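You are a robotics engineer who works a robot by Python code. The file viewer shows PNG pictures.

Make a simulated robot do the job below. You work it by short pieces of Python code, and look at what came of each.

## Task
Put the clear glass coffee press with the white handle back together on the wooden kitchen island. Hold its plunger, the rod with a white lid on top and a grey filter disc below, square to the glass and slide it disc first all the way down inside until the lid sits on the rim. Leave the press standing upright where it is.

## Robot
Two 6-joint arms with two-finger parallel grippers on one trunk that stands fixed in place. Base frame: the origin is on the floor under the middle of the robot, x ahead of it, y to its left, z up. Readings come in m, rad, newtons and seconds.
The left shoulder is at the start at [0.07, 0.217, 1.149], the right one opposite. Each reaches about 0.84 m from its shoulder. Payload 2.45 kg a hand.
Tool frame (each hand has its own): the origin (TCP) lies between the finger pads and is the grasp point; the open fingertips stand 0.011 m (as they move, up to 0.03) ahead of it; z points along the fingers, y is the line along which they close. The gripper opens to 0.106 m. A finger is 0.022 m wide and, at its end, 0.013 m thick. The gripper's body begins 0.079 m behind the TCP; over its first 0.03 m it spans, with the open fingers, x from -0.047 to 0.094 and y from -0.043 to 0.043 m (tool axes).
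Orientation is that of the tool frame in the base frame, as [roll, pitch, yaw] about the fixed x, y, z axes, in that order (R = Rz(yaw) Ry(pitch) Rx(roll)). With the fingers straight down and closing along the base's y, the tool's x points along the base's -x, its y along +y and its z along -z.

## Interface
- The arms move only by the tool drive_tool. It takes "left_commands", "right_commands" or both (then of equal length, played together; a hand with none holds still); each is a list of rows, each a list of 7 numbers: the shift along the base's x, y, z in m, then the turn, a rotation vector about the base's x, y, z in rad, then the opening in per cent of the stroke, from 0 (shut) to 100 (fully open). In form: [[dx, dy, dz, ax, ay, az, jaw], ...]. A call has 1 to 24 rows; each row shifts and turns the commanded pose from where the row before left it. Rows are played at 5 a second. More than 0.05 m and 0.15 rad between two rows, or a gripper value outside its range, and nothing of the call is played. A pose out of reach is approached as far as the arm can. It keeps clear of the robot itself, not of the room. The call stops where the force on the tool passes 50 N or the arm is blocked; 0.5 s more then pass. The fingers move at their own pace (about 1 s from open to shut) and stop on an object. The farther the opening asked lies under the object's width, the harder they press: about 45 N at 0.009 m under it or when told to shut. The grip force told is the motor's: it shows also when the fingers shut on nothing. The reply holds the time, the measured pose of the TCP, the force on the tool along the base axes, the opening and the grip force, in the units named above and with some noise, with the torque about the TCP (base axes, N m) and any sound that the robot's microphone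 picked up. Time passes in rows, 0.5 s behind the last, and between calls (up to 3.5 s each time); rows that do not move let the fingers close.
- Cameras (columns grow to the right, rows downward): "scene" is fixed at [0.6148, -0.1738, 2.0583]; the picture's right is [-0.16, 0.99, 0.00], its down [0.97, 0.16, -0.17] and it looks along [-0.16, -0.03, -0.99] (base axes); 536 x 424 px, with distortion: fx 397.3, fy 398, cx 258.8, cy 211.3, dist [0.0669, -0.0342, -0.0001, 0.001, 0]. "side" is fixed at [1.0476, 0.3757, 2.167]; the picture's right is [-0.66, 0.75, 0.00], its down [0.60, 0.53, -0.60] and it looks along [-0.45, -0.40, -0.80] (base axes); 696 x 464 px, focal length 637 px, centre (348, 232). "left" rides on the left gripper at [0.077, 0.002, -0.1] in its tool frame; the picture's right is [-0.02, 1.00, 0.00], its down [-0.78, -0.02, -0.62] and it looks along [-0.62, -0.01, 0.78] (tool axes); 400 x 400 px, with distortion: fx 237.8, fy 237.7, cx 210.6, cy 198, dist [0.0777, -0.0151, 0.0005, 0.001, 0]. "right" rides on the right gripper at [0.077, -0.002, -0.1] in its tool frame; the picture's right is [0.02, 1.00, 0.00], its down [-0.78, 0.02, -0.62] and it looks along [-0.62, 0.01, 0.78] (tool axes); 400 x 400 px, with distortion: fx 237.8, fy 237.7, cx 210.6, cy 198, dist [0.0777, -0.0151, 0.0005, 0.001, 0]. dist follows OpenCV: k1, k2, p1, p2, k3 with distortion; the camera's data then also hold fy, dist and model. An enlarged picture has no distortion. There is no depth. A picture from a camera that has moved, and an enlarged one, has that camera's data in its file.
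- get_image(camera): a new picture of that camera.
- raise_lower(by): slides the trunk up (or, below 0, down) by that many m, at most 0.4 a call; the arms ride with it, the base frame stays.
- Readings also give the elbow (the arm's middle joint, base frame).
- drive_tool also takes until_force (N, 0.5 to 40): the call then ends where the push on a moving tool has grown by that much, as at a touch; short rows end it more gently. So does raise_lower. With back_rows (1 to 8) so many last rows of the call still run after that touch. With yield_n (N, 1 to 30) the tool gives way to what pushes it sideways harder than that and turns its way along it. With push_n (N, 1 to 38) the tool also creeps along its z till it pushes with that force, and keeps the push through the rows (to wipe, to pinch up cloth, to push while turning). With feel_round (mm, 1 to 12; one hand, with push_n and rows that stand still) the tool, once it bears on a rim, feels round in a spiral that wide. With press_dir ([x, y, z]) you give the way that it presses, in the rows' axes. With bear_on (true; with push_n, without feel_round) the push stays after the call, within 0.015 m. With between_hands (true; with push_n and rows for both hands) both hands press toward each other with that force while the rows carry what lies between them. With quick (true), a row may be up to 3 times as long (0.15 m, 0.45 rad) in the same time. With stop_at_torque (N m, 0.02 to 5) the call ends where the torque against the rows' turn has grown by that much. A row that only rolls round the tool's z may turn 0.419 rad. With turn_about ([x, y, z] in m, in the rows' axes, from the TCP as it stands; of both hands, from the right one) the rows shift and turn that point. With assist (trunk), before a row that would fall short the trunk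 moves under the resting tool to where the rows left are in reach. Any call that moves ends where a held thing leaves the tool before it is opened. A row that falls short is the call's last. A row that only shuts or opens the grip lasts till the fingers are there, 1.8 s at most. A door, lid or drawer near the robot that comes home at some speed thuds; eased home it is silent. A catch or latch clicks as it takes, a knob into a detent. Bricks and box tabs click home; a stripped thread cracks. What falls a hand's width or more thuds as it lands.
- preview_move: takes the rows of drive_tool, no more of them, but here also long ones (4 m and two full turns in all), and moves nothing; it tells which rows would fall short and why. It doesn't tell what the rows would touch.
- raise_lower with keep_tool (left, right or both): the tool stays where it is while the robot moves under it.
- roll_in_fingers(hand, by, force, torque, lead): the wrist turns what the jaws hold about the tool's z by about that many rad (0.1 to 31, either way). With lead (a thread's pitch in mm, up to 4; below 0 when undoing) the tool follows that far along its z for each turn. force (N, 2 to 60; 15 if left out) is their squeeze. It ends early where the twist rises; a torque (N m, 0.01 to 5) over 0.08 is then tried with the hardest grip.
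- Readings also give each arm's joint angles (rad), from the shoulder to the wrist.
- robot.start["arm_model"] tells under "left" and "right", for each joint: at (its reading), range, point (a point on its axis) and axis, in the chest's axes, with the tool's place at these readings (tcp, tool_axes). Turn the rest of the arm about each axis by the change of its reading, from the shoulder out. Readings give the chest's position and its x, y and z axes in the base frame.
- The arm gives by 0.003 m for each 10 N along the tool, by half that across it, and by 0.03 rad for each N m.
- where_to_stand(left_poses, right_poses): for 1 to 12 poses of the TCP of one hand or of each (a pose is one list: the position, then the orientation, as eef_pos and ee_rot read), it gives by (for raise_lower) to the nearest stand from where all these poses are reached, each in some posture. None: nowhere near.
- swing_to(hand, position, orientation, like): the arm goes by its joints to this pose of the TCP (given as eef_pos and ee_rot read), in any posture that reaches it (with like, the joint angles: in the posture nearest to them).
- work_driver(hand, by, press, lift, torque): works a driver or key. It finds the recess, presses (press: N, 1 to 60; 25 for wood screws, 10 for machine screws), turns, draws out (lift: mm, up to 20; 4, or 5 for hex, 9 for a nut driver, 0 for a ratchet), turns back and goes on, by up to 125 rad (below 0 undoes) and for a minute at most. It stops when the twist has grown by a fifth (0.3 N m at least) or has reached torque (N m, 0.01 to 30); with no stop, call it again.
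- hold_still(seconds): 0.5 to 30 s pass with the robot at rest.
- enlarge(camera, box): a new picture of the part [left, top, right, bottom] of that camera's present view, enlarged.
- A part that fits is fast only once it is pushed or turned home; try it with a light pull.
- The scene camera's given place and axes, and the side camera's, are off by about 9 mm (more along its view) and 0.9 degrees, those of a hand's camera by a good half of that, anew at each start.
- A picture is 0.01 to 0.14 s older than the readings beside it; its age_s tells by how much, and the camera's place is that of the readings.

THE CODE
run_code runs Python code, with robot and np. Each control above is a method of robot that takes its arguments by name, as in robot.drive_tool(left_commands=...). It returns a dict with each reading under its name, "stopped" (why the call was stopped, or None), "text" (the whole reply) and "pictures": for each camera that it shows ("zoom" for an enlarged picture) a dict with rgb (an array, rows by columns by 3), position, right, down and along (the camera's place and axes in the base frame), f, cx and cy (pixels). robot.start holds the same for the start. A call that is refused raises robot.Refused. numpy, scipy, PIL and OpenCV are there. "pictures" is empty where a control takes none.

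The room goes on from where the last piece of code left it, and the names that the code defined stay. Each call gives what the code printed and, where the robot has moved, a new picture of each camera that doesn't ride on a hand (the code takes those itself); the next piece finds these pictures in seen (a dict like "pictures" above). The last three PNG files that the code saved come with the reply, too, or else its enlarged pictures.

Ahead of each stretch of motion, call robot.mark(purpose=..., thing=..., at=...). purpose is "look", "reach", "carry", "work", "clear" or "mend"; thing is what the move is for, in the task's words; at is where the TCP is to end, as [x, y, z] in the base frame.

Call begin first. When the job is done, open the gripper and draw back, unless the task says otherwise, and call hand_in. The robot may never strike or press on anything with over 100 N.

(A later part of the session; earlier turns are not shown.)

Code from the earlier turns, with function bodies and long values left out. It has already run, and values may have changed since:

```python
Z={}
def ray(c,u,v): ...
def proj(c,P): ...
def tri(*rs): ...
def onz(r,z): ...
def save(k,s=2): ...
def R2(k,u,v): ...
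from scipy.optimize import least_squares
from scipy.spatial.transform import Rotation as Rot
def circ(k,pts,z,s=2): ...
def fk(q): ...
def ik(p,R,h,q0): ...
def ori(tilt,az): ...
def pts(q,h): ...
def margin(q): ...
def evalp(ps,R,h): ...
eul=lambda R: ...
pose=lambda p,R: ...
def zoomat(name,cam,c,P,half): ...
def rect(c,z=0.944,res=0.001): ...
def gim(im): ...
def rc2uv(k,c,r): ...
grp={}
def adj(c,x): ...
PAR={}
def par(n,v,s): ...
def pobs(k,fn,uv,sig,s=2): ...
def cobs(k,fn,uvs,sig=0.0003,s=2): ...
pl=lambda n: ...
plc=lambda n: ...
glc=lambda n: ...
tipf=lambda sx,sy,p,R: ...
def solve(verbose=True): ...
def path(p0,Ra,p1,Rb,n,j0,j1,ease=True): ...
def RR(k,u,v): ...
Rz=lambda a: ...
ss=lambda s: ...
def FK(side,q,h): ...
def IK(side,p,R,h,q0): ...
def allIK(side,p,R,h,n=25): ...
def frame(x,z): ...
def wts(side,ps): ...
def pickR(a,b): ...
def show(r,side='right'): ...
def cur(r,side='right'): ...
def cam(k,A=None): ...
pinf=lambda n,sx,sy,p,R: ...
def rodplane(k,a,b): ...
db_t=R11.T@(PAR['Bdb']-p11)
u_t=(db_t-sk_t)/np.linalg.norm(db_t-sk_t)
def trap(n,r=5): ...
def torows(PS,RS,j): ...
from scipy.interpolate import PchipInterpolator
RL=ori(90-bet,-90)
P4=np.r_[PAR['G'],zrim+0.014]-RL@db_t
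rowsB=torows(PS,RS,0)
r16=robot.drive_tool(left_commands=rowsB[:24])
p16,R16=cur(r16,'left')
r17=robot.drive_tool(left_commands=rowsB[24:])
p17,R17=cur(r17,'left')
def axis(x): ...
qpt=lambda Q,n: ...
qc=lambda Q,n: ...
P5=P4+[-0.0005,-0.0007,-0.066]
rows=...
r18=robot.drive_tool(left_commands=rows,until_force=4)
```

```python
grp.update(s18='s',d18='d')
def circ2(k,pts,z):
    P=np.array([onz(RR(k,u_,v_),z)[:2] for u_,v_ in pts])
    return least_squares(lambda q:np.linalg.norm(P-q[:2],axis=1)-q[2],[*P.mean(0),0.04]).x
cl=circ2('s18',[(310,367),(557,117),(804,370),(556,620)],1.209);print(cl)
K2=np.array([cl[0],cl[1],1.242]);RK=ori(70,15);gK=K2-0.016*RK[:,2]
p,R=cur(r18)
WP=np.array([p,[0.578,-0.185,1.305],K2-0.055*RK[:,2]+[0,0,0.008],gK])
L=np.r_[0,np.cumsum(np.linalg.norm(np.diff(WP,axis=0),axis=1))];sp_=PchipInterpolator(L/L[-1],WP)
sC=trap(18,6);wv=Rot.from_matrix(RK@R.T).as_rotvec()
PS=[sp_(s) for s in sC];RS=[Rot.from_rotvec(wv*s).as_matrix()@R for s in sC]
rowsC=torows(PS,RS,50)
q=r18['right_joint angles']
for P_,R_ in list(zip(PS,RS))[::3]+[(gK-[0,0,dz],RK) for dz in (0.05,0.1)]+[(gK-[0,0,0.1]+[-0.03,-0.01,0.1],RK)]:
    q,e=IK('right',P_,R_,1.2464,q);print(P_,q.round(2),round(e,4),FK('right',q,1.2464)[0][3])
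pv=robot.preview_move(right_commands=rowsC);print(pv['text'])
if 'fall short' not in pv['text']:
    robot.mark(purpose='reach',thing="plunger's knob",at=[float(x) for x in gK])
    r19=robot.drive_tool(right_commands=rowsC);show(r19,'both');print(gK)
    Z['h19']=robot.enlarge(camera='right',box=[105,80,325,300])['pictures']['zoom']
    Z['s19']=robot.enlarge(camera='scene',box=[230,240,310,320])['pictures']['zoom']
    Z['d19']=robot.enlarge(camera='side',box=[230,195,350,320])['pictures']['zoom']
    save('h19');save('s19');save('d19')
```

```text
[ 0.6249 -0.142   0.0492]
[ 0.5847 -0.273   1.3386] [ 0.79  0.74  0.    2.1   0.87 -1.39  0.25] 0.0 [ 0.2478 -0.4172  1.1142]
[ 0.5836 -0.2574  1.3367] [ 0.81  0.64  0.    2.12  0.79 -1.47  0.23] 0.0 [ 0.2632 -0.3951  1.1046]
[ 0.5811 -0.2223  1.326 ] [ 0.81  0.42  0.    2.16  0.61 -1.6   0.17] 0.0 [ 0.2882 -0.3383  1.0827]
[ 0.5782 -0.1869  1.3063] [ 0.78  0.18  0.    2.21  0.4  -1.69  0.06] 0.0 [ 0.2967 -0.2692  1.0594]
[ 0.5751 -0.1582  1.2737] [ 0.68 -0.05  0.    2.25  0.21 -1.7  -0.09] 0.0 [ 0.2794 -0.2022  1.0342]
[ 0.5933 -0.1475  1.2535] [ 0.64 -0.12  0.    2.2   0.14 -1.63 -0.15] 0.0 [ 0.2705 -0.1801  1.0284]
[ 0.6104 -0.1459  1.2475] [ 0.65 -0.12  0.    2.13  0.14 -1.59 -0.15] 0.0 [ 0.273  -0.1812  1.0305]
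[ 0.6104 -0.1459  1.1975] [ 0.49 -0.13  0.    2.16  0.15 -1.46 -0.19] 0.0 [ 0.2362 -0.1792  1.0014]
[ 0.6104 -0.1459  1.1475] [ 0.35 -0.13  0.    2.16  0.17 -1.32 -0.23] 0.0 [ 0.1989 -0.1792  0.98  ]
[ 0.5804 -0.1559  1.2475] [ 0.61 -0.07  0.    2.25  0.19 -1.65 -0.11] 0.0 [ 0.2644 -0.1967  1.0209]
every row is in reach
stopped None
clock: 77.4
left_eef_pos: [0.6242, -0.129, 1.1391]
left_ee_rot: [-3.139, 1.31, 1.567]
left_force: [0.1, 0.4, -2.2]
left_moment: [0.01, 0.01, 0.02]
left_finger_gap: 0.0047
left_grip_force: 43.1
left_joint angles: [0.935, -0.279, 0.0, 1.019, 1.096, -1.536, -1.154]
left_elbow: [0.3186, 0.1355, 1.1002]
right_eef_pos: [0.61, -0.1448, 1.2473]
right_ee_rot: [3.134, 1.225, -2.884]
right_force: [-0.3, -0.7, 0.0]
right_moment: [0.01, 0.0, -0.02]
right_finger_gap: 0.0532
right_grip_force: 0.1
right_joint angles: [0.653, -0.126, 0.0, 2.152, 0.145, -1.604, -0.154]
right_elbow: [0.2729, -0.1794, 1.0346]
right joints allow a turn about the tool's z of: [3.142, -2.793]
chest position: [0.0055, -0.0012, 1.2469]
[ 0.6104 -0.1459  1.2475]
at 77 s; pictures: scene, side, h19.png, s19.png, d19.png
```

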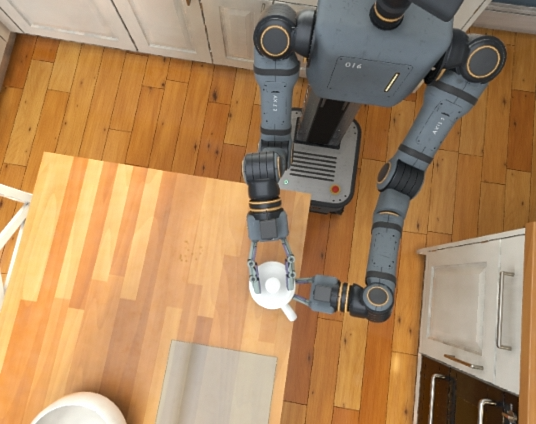

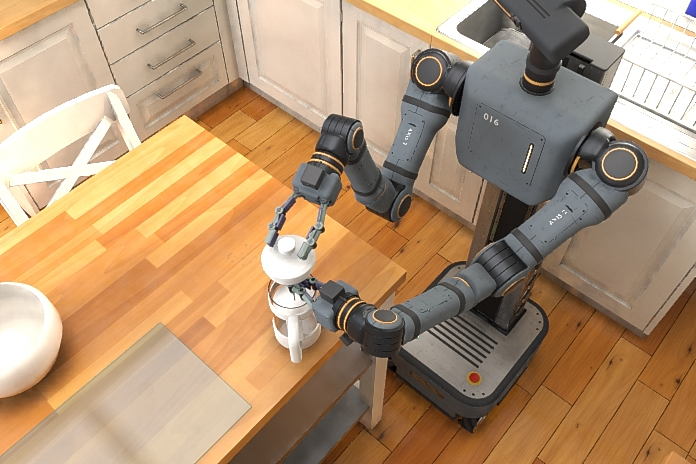

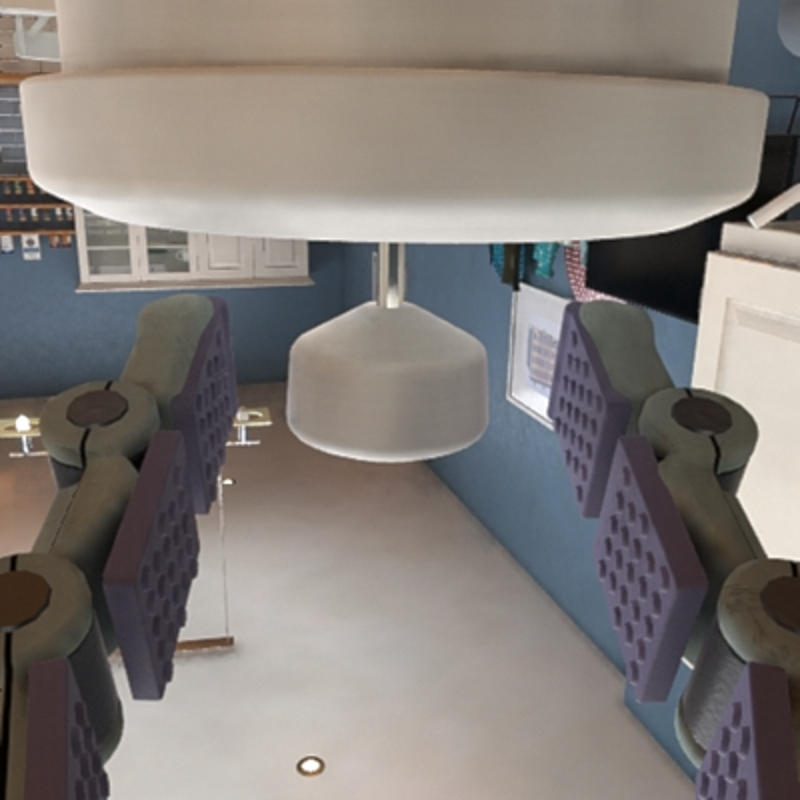

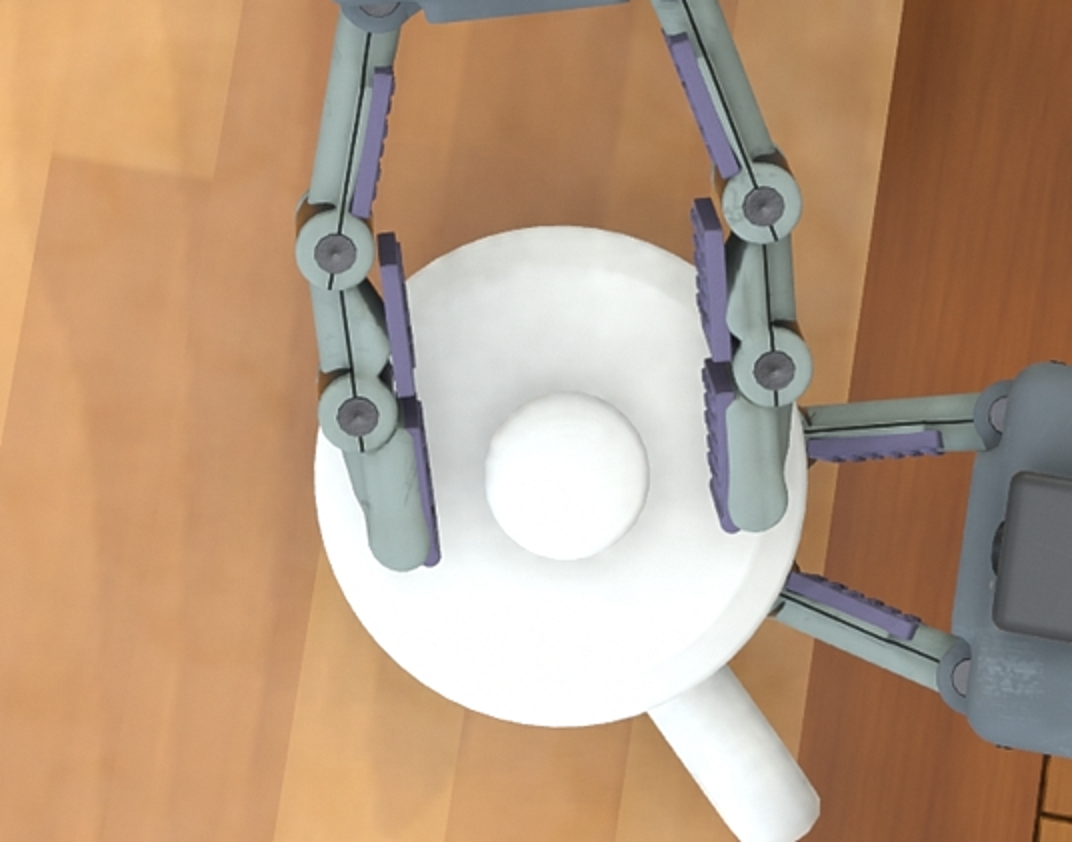

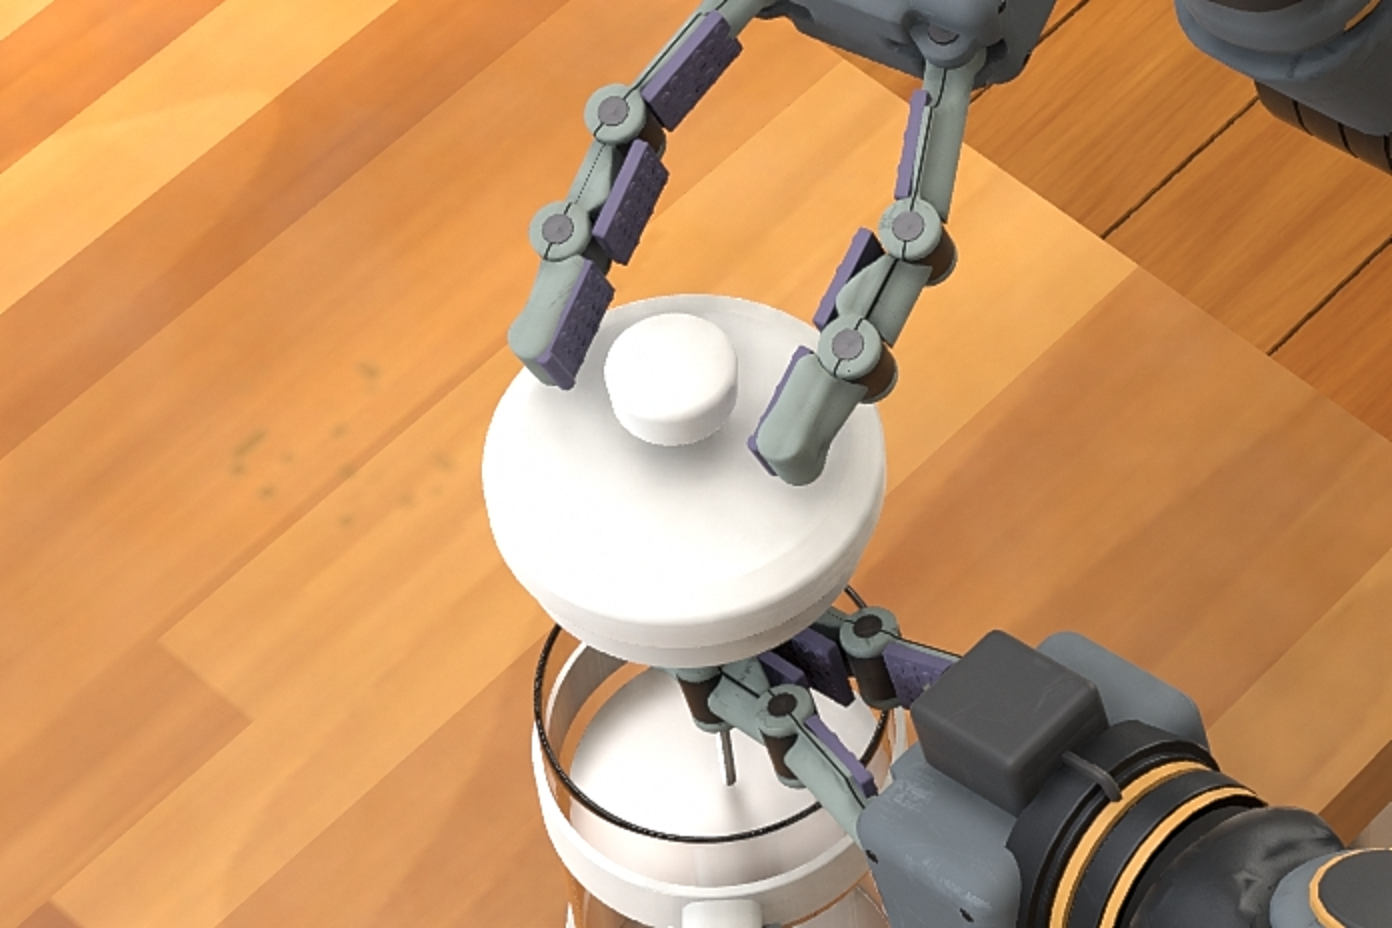

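```python
dl=-0.0013*RK[:,1]+[0,0,-0.002];gK2=gK+dl
robot.mark(purpose='reach',thing="plunger's knob",at=[float(x) for x in gK2])
rows=[[*map(float,dl/2),0,0,0,45],[*map(float,dl/2),0,0,0,40]]+[[0,0,0,0,0,0,j] for j in (36,32,28.5,25)]
r20=robot.drive_tool(right_commands=rows);show(r20,'both')
Z['h20']=robot.enlarge(camera='right',box=[105,80,325,300])['pictures']['zoom']
Z['s20']=robot.enlarge(camera='scene',box=[230,240,310,320])['pictures']['zoom']
save('h20');save('s20')
print(robot.preview_move(left_commands=[[0,0.05,0,0,0,0,30],[-0.03,0.12,0.01,0,0,0,60]])['text'])
```

```text
stopped None
clock: 79.3
left_eef_pos: [0.624, -0.129, 1.1394]
left_ee_rot: [3.138, 1.308, 1.558]
left_force: [-0.7, 0.2, 0.3]
left_mean force: [-0.17, -0.04, -0.81]
left_moment: [0.05, -0.09, -0.04]
left_finger_gap: 0.0047
left_grip_force: 43.3
left_joint angles: [0.935, -0.279, 0.0, 1.019, 1.094, -1.538, -1.154]
left_elbow: [0.3186, 0.1355, 1.1002]
right_eef_pos: [0.6093, -0.1463, 1.2466]
right_ee_rot: [3.135, 1.218, -2.879]
right_force: [1.0, 0.4, 0.8]
right_mean force: [0.26, -0.24, -0.13]
right_moment: [-0.08, -0.01, 0.03]
right_finger_gap: 0.0306
right_grip_force: 15.2
right_joint angles: [0.651, -0.119, 0.0, 2.15, 0.15, -1.602, -0.152]
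right_elbow: [0.271, -0.1826, 1.0276]
right joints allow a turn about the tool's z of: [3.142, -2.793]
chest position: [0.0055, -0.0013, 1.2469]
every row is in reach
at 79 s; pictures: scene, side, h20.png, s20.png
```

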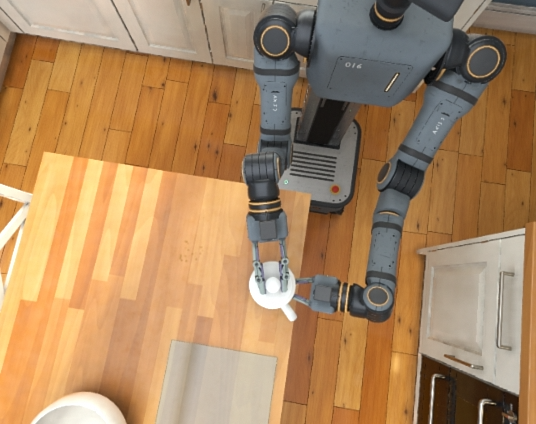

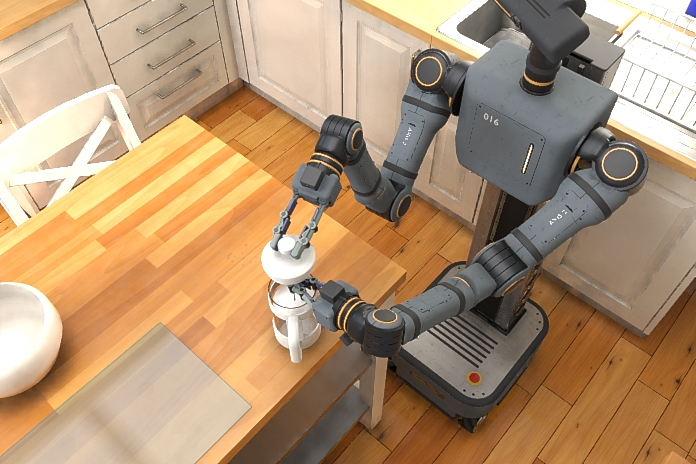

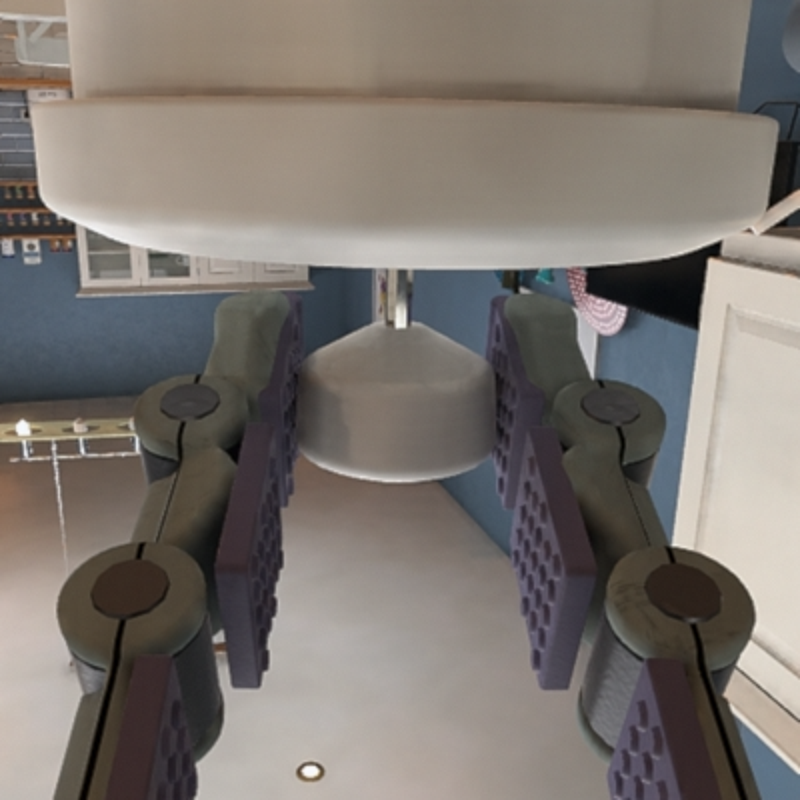

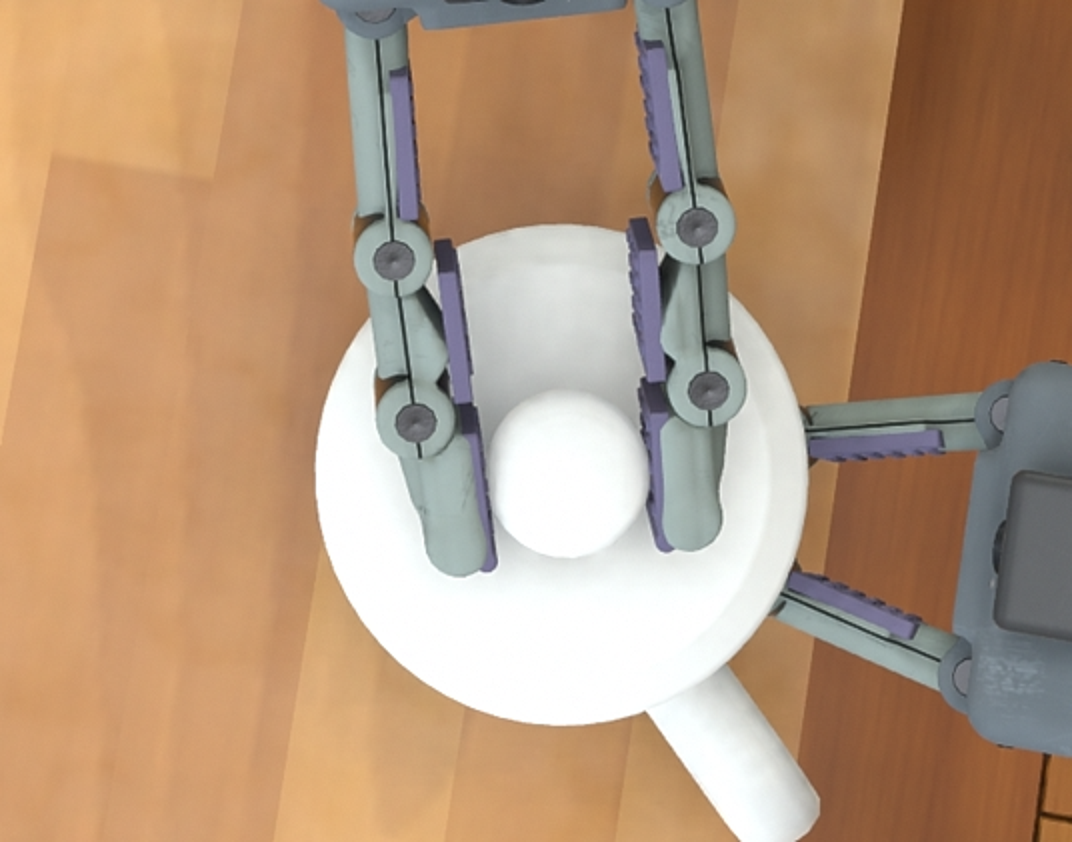

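```python
PL=P5+[-0.04,0.17,0.01]
robot.mark(purpose='clear',thing="plunger's rod",at=[float(x) for x in PL])
sD=trap(10,4);PS=[P5+np.array([-0.04*s**2,0.17*s,0.01*s]) for s in sD]
rows=[[0,0,0,0,0,0,30]]+torows(PS,[RL]*len(PS),30)
for i,r_ in enumerate(rows[1:]):r_[6]=float(min(100,30+max(0,i-2)*10))
r21=robot.drive_tool(left_commands=rows);show(r21,'both')
Z['h21']=robot.enlarge(camera='right',box=[105,80,325,300])['pictures']['zoom']
Z['s21']=robot.enlarge(camera='scene',box=[230,240,310,320])['pictures']['zoom']
Z['d21']=robot.enlarge(camera='side',box=[230,215,350,365])['pictures']['zoom']
save('h21');save('s21');save('d21')
```

```text
stopped None
clock: 83.2
left_eef_pos: [0.5839, 0.0399, 1.1511]
left_ee_rot: [3.137, 1.311, 1.562]
left_force: [-0.3, -0.3, 0.3]
left_moment: [0.02, 0.01, 0.03]
left_finger_gap: 0.106
left_grip_force: 0.0
left_joint angles: [0.766, 0.087, 0.0, 1.393, 1.443, -1.731, -1.007]
left_elbow: [0.2996, 0.2445, 1.0515]
right_eef_pos: [0.61, -0.1445, 1.247]
right_ee_rot: [3.132, 1.217, -2.884]
right_force: [0.3, 0.0, 0.0]
right_moment: [-0.04, 0.03, 0.0]
right_finger_gap: 0.0306
right_grip_force: 14.2
right_joint angles: [0.649, -0.12, 0.0, 2.149, 0.15, -1.6, -0.15]
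right_elbow: [0.2743, -0.1825, 1.0289]
left joints allow a turn about the tool's z of: [1.92, -4.014]
chest position: [0.0053, 0.0, 1.2473]
at 83 s; pictures: scene, side, h21.png, s21.png, d21.png
```

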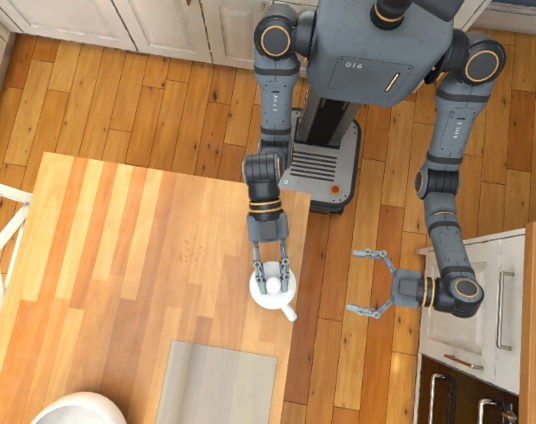

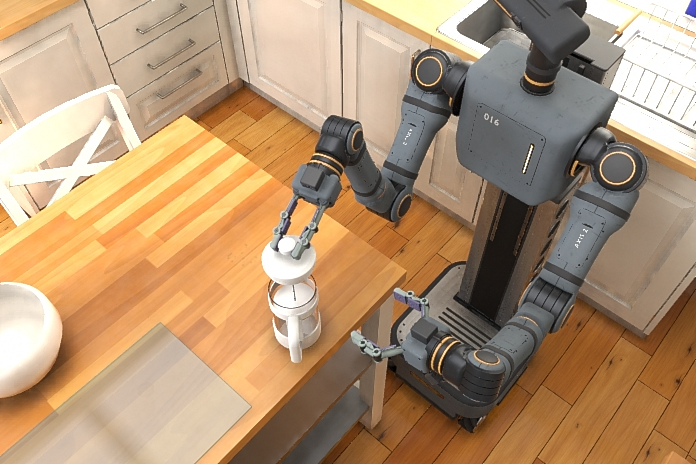

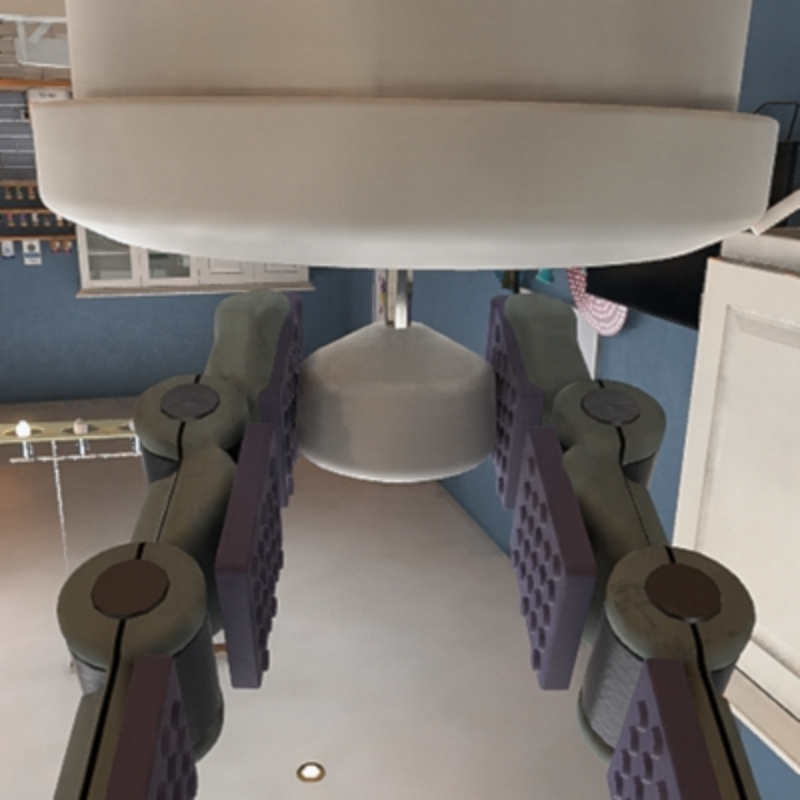

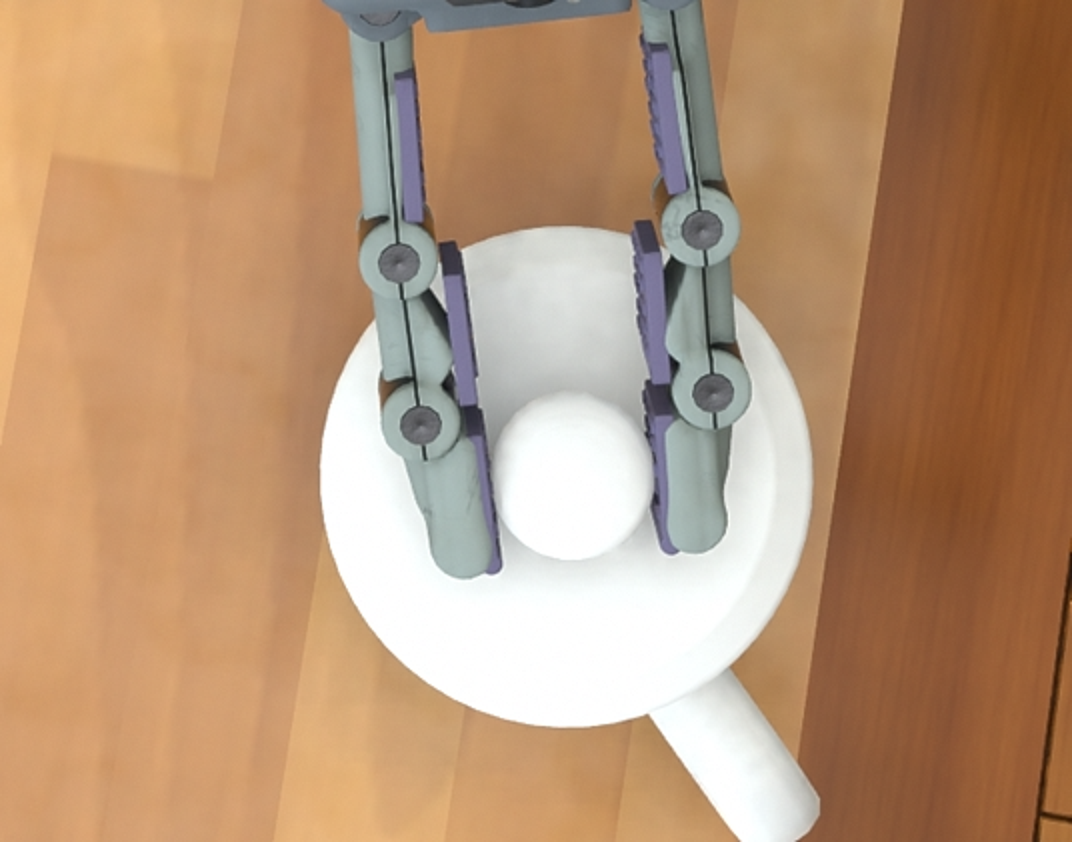

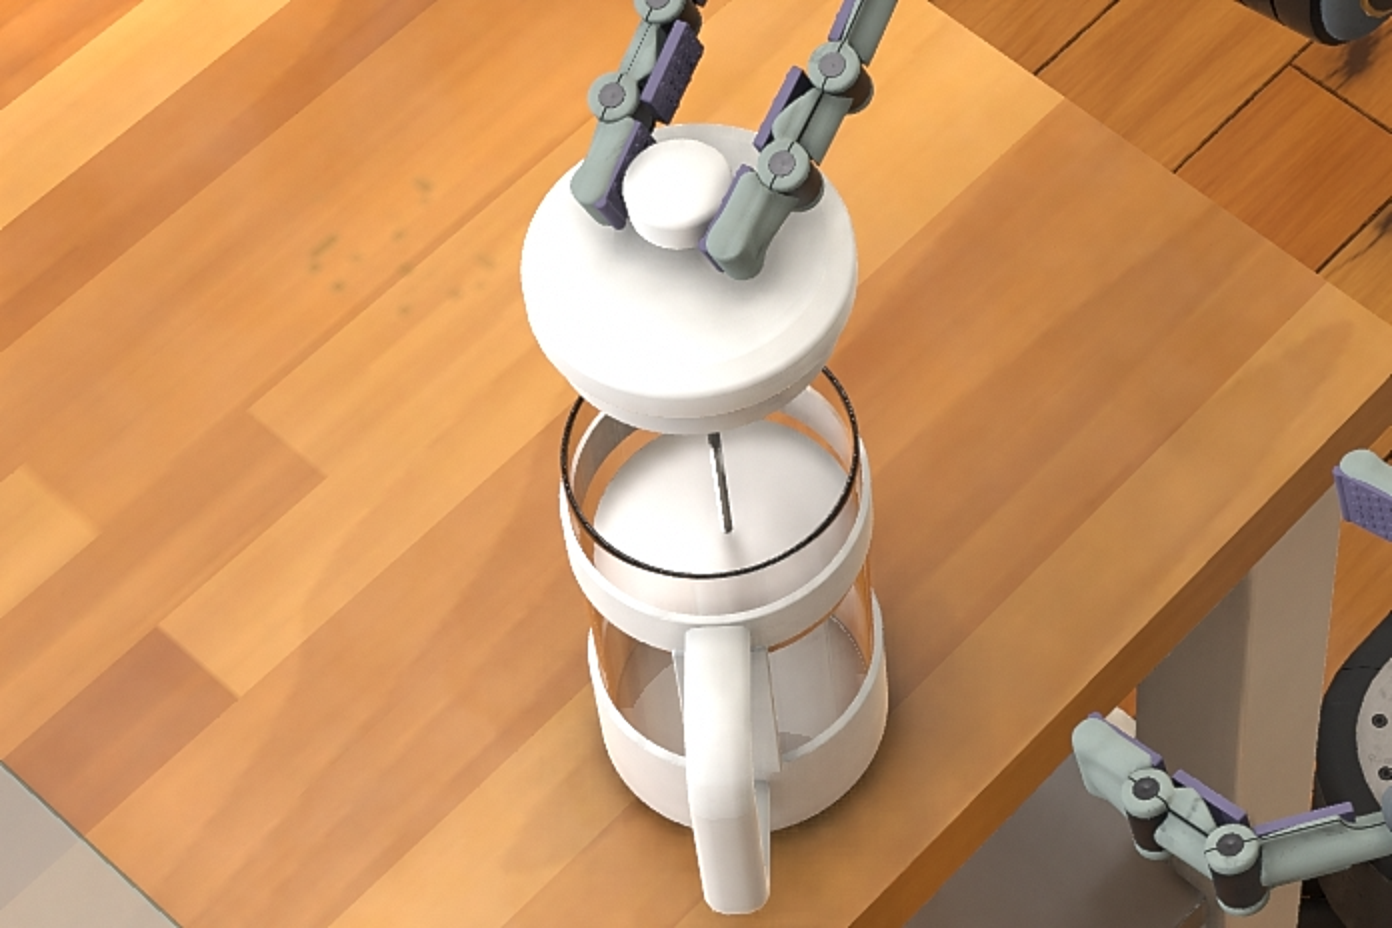

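```python
grp.update(s21='s',s22='s',d22='d')
cl=circ2('s21',[(320,474),(565,226),(812,478),(565,727)],1.208);print(cl,PAR['G'])
dxy=PAR['G']-cl[:2];gK3=gK2+[*dxy,-0.074]
robot.mark(purpose='work',thing='plunger down into the glass',at=[float(x) for x in gK3-[0,0,0.023]])
rows=[[float(dxy[0]/4),float(dxy[1]/4),-0.0035,0,0,0,25]]*4+[[0,0,-0.005,0,0,0,25]]*12
r22=robot.drive_tool(right_commands=rows,until_force=4);show(r22)
Z['h22']=robot.get_image(camera='right')['pictures']['right']
Z['s22']=robot.enlarge(camera='scene',box=[230,250,310,330])['pictures']['zoom']
Z['l22']=robot.enlarge(camera='left',box=[170,0,340,170])['pictures']['zoom']
save('h22');save('s22');save('l22')
```

```text
[ 0.6251 -0.1402  0.0492] [ 0.6253 -0.1421]
stopped None
clock: 86.9
right_eef_pos: [0.6104, -0.1468, 1.1732]
right_ee_rot: [3.129, 1.221, -2.885]
right_force: [0.4, 0.1, 0.0]
right_moment: [0.01, -0.02, -0.07]
right_finger_gap: 0.0306
right_grip_force: 14.3
right_joint angles: [0.419, -0.117, 0.0, 2.182, 0.171, -1.41, -0.201]
right_elbow: [0.2183, -0.183, 0.9868]
right joints allow a turn about the tool's z of: [3.142, -2.793]
chest position: [0.0051, 0.0, 1.2473]
at 87 s; pictures: scene, side, h22.png, s22.png, l22.png
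```

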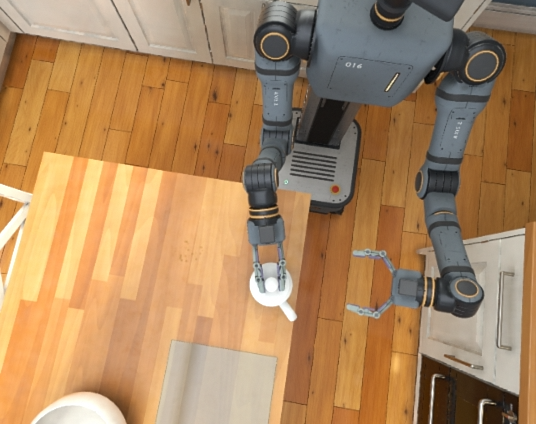

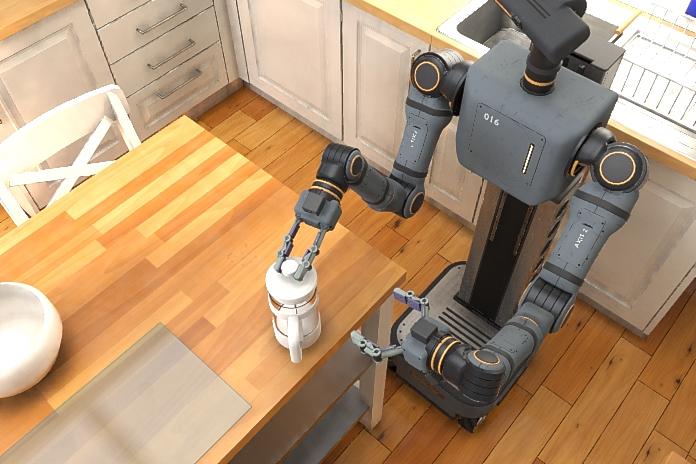

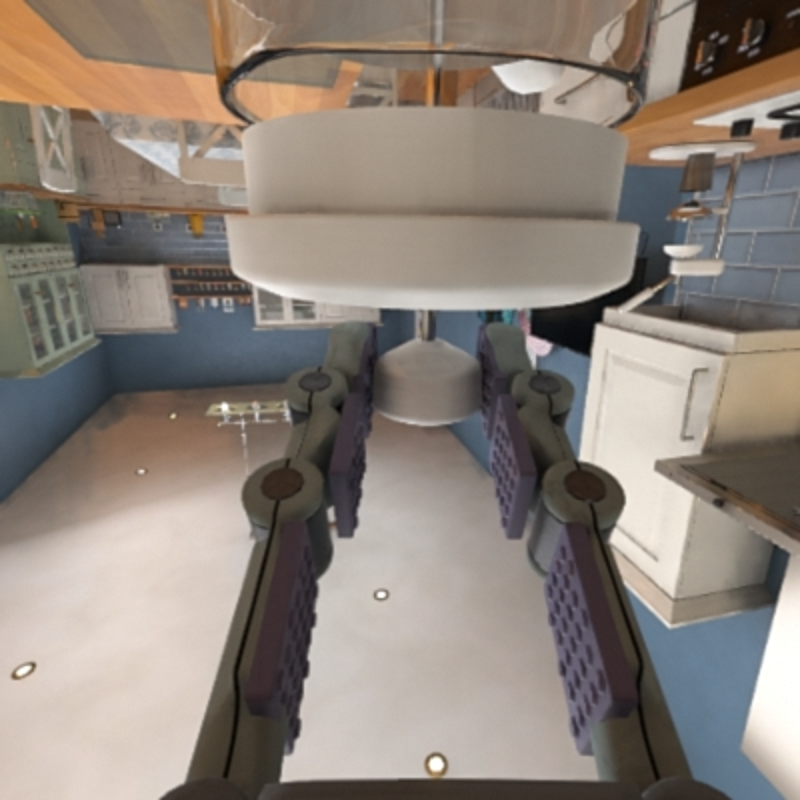

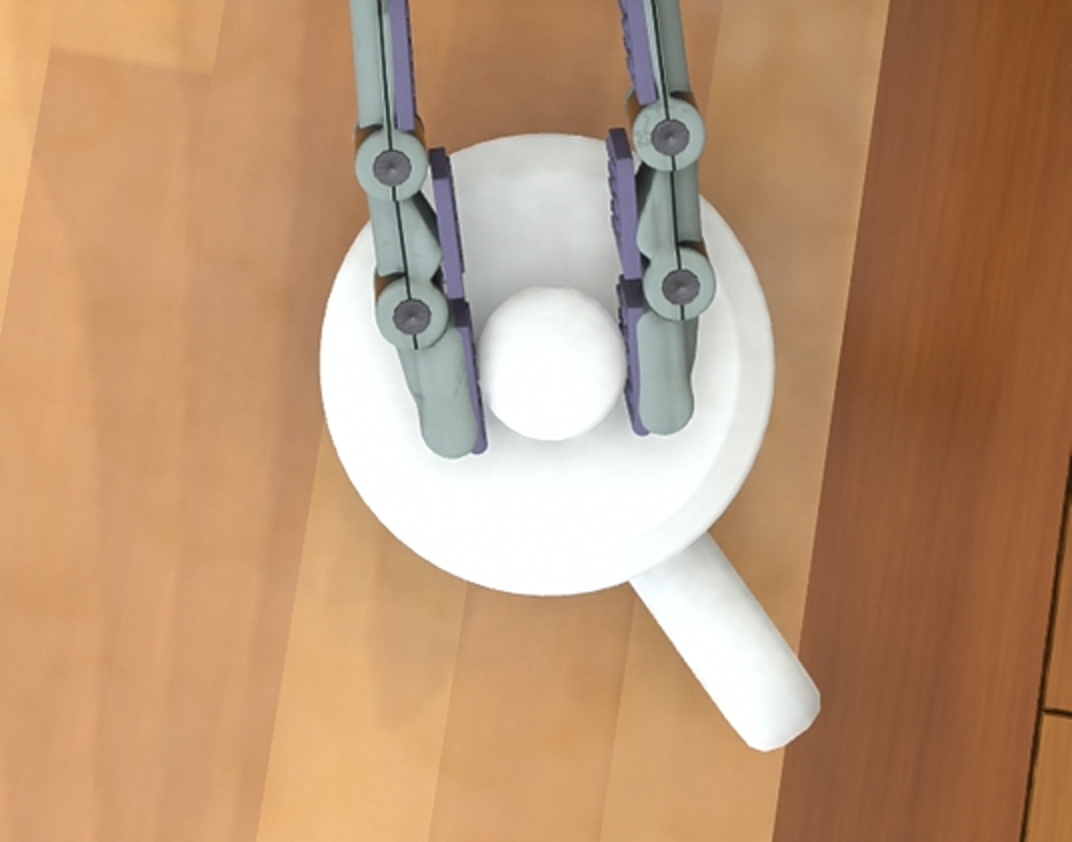

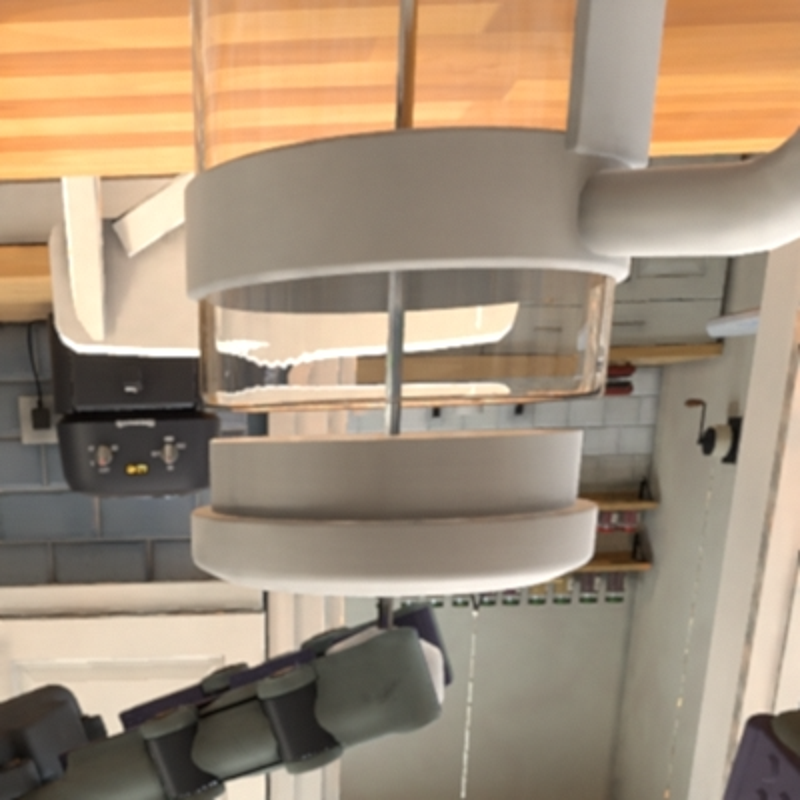

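```python
cl=circ2('s22',[(320,364),(547,133),(775,366),(547,596)],1.135);print(cl,PAR['G'])
dxy=np.array([0.0013,-0.0003])
rows=[[float(dxy[0]/2),float(dxy[1]/2),-0.002,0,0,0,25]]*2+[[0,0,-0.0015,0,0,0,25]]*19
r23=robot.drive_tool(right_commands=rows,until_force=5);show(r23)
Z['h23']=robot.get_image(camera='right')['pictures']['right']
Z['s23']=robot.enlarge(camera='scene',box=[230,250,310,330])['pictures']['zoom']
Z['l23']=robot.enlarge(camera='left',box=[170,0,340,170])['pictures']['zoom']
save('h23');save('s23');save('l23')
```

```text
[ 0.6245 -0.1417  0.0493] [ 0.6253 -0.1421]
stopped stopped in row 18 (right hand): the force on the tool changed by as much as was asked; the commanded pose now lies on the row's line, as far along as the tool got
clock: 91.1
right_eef_pos: [0.6127, -0.1466, 1.1503]
right_ee_rot: [-3.136, 1.226, -2.868]
right_force: [0.5, 0.4, 0.8]
right_moment: [-0.01, -0.08, -0.01]
right_finger_gap: 0.0306
right_grip_force: 14.6
right_joint angles: [0.354, -0.115, 0.0, 2.169, 0.182, -1.33, -0.227]
right_elbow: [0.201, -0.1842, 0.9779]
right joints allow a turn about the tool's z of: [3.142, -2.793]
chest position: [0.0048, 0.0002, 1.2472]
stopped in row 18 (right hand): the force on the tool changed by as much as was asked; the commanded pose now lies on the row's line, as far along as the tool got
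at 91 s; pictures: scene, side, h23.png, s23.png, l23.png
```

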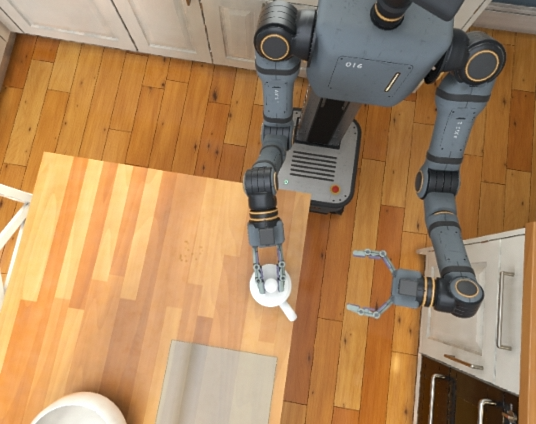

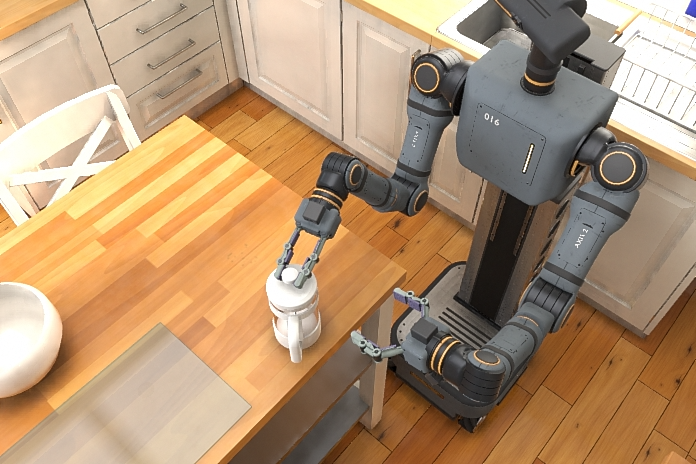

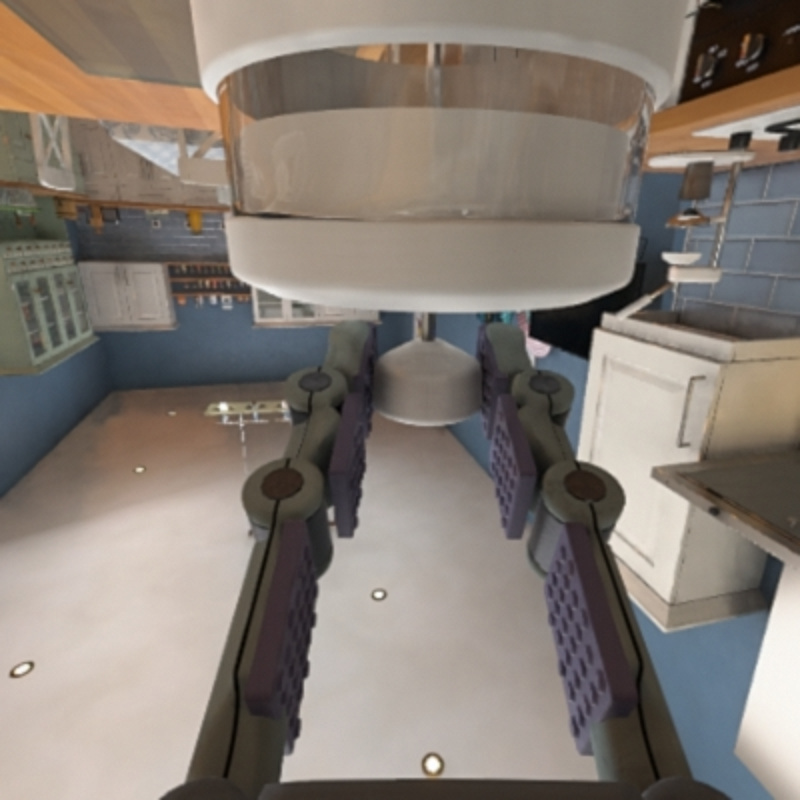

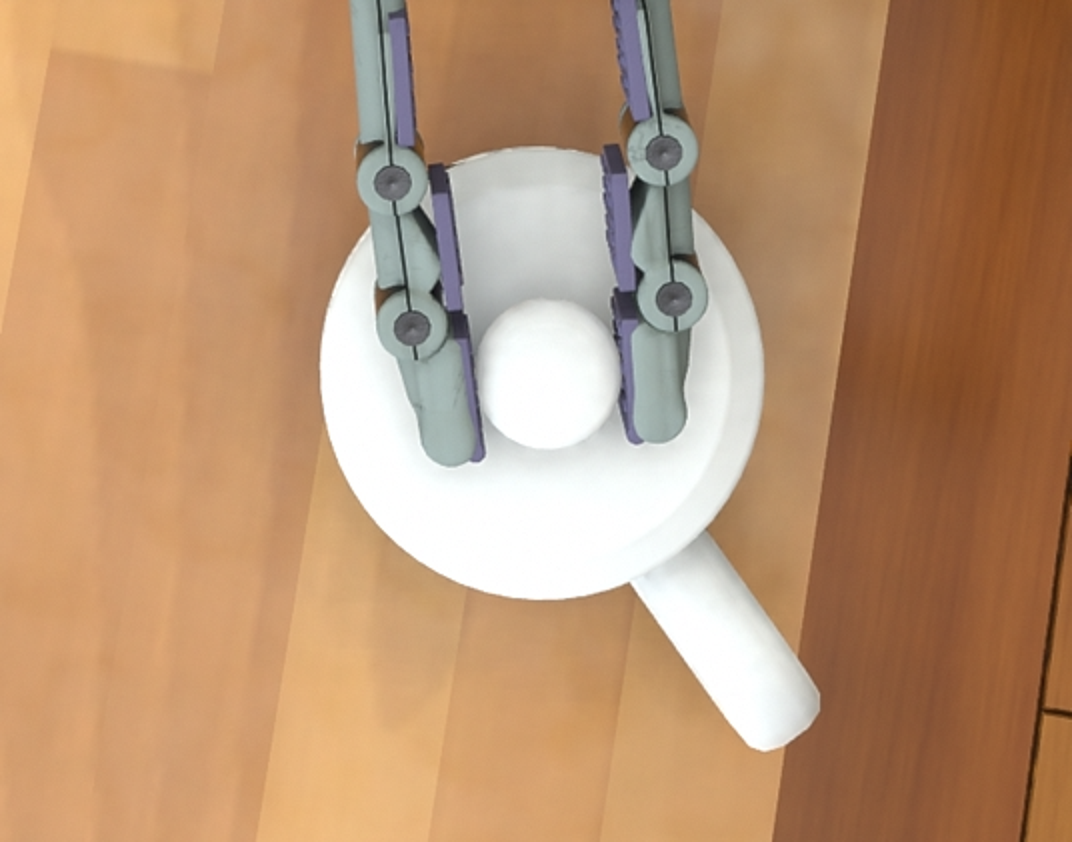

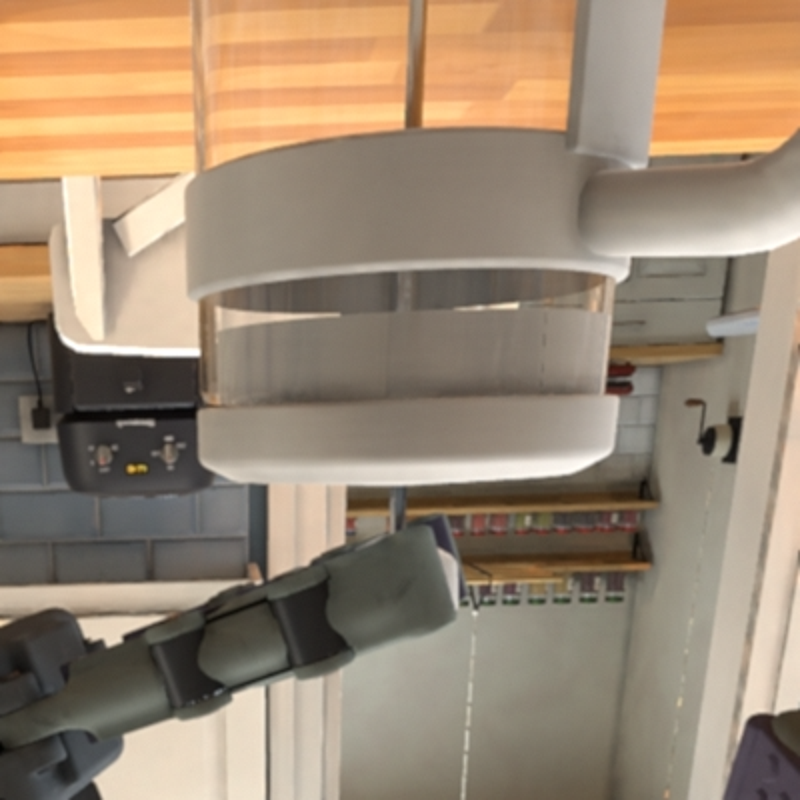

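```python
p,R=cur(r23);PE=p+[-0.07,-0.04,0.09]
rows=[[0,0,0,0,0,0,55]]+path(p,R,PE,R,10,65,100)
pv=robot.preview_move(right_commands=rows);print(pv['text'])
assert 'fall short' not in pv['text']
robot.mark(purpose='clear',thing='coffee press',at=[float(x) for x in PE])
r24=robot.drive_tool(right_commands=rows);show(r24)
Z['s24']=robot.enlarge(camera='scene',box=[230,250,310,330])['pictures']['zoom']
Z['d24']=robot.enlarge(camera='side',box=[240,255,350,365])['pictures']['zoom']
Z['l24']=robot.enlarge(camera='left',box=[170,0,340,170])['pictures']['zoom']
save('s24');save('d24');save('l24')
```

```text
every row is in reach
stopped None
clock: 94.6
right_eef_pos: [0.5419, -0.1854, 1.24]
right_ee_rot: [-3.141, 1.219, -2.877]
right_force: [0.7, 0.3, -0.6]
right_moment: [0.03, -0.01, -0.02]
right_finger_gap: 0.1061
right_grip_force: 0.1
right_joint angles: [0.525, 0.293, 0.0, 2.402, 0.471, -1.637, 0.147]
right_elbow: [0.2387, -0.3039, 1.0153]
right joints allow a turn about the tool's z of: [2.793, -3.142]
chest position: [0.0048, -0.0004, 1.2473]
at 95 s; pictures: scene, side, s24.png, d24.png, l24.png
```

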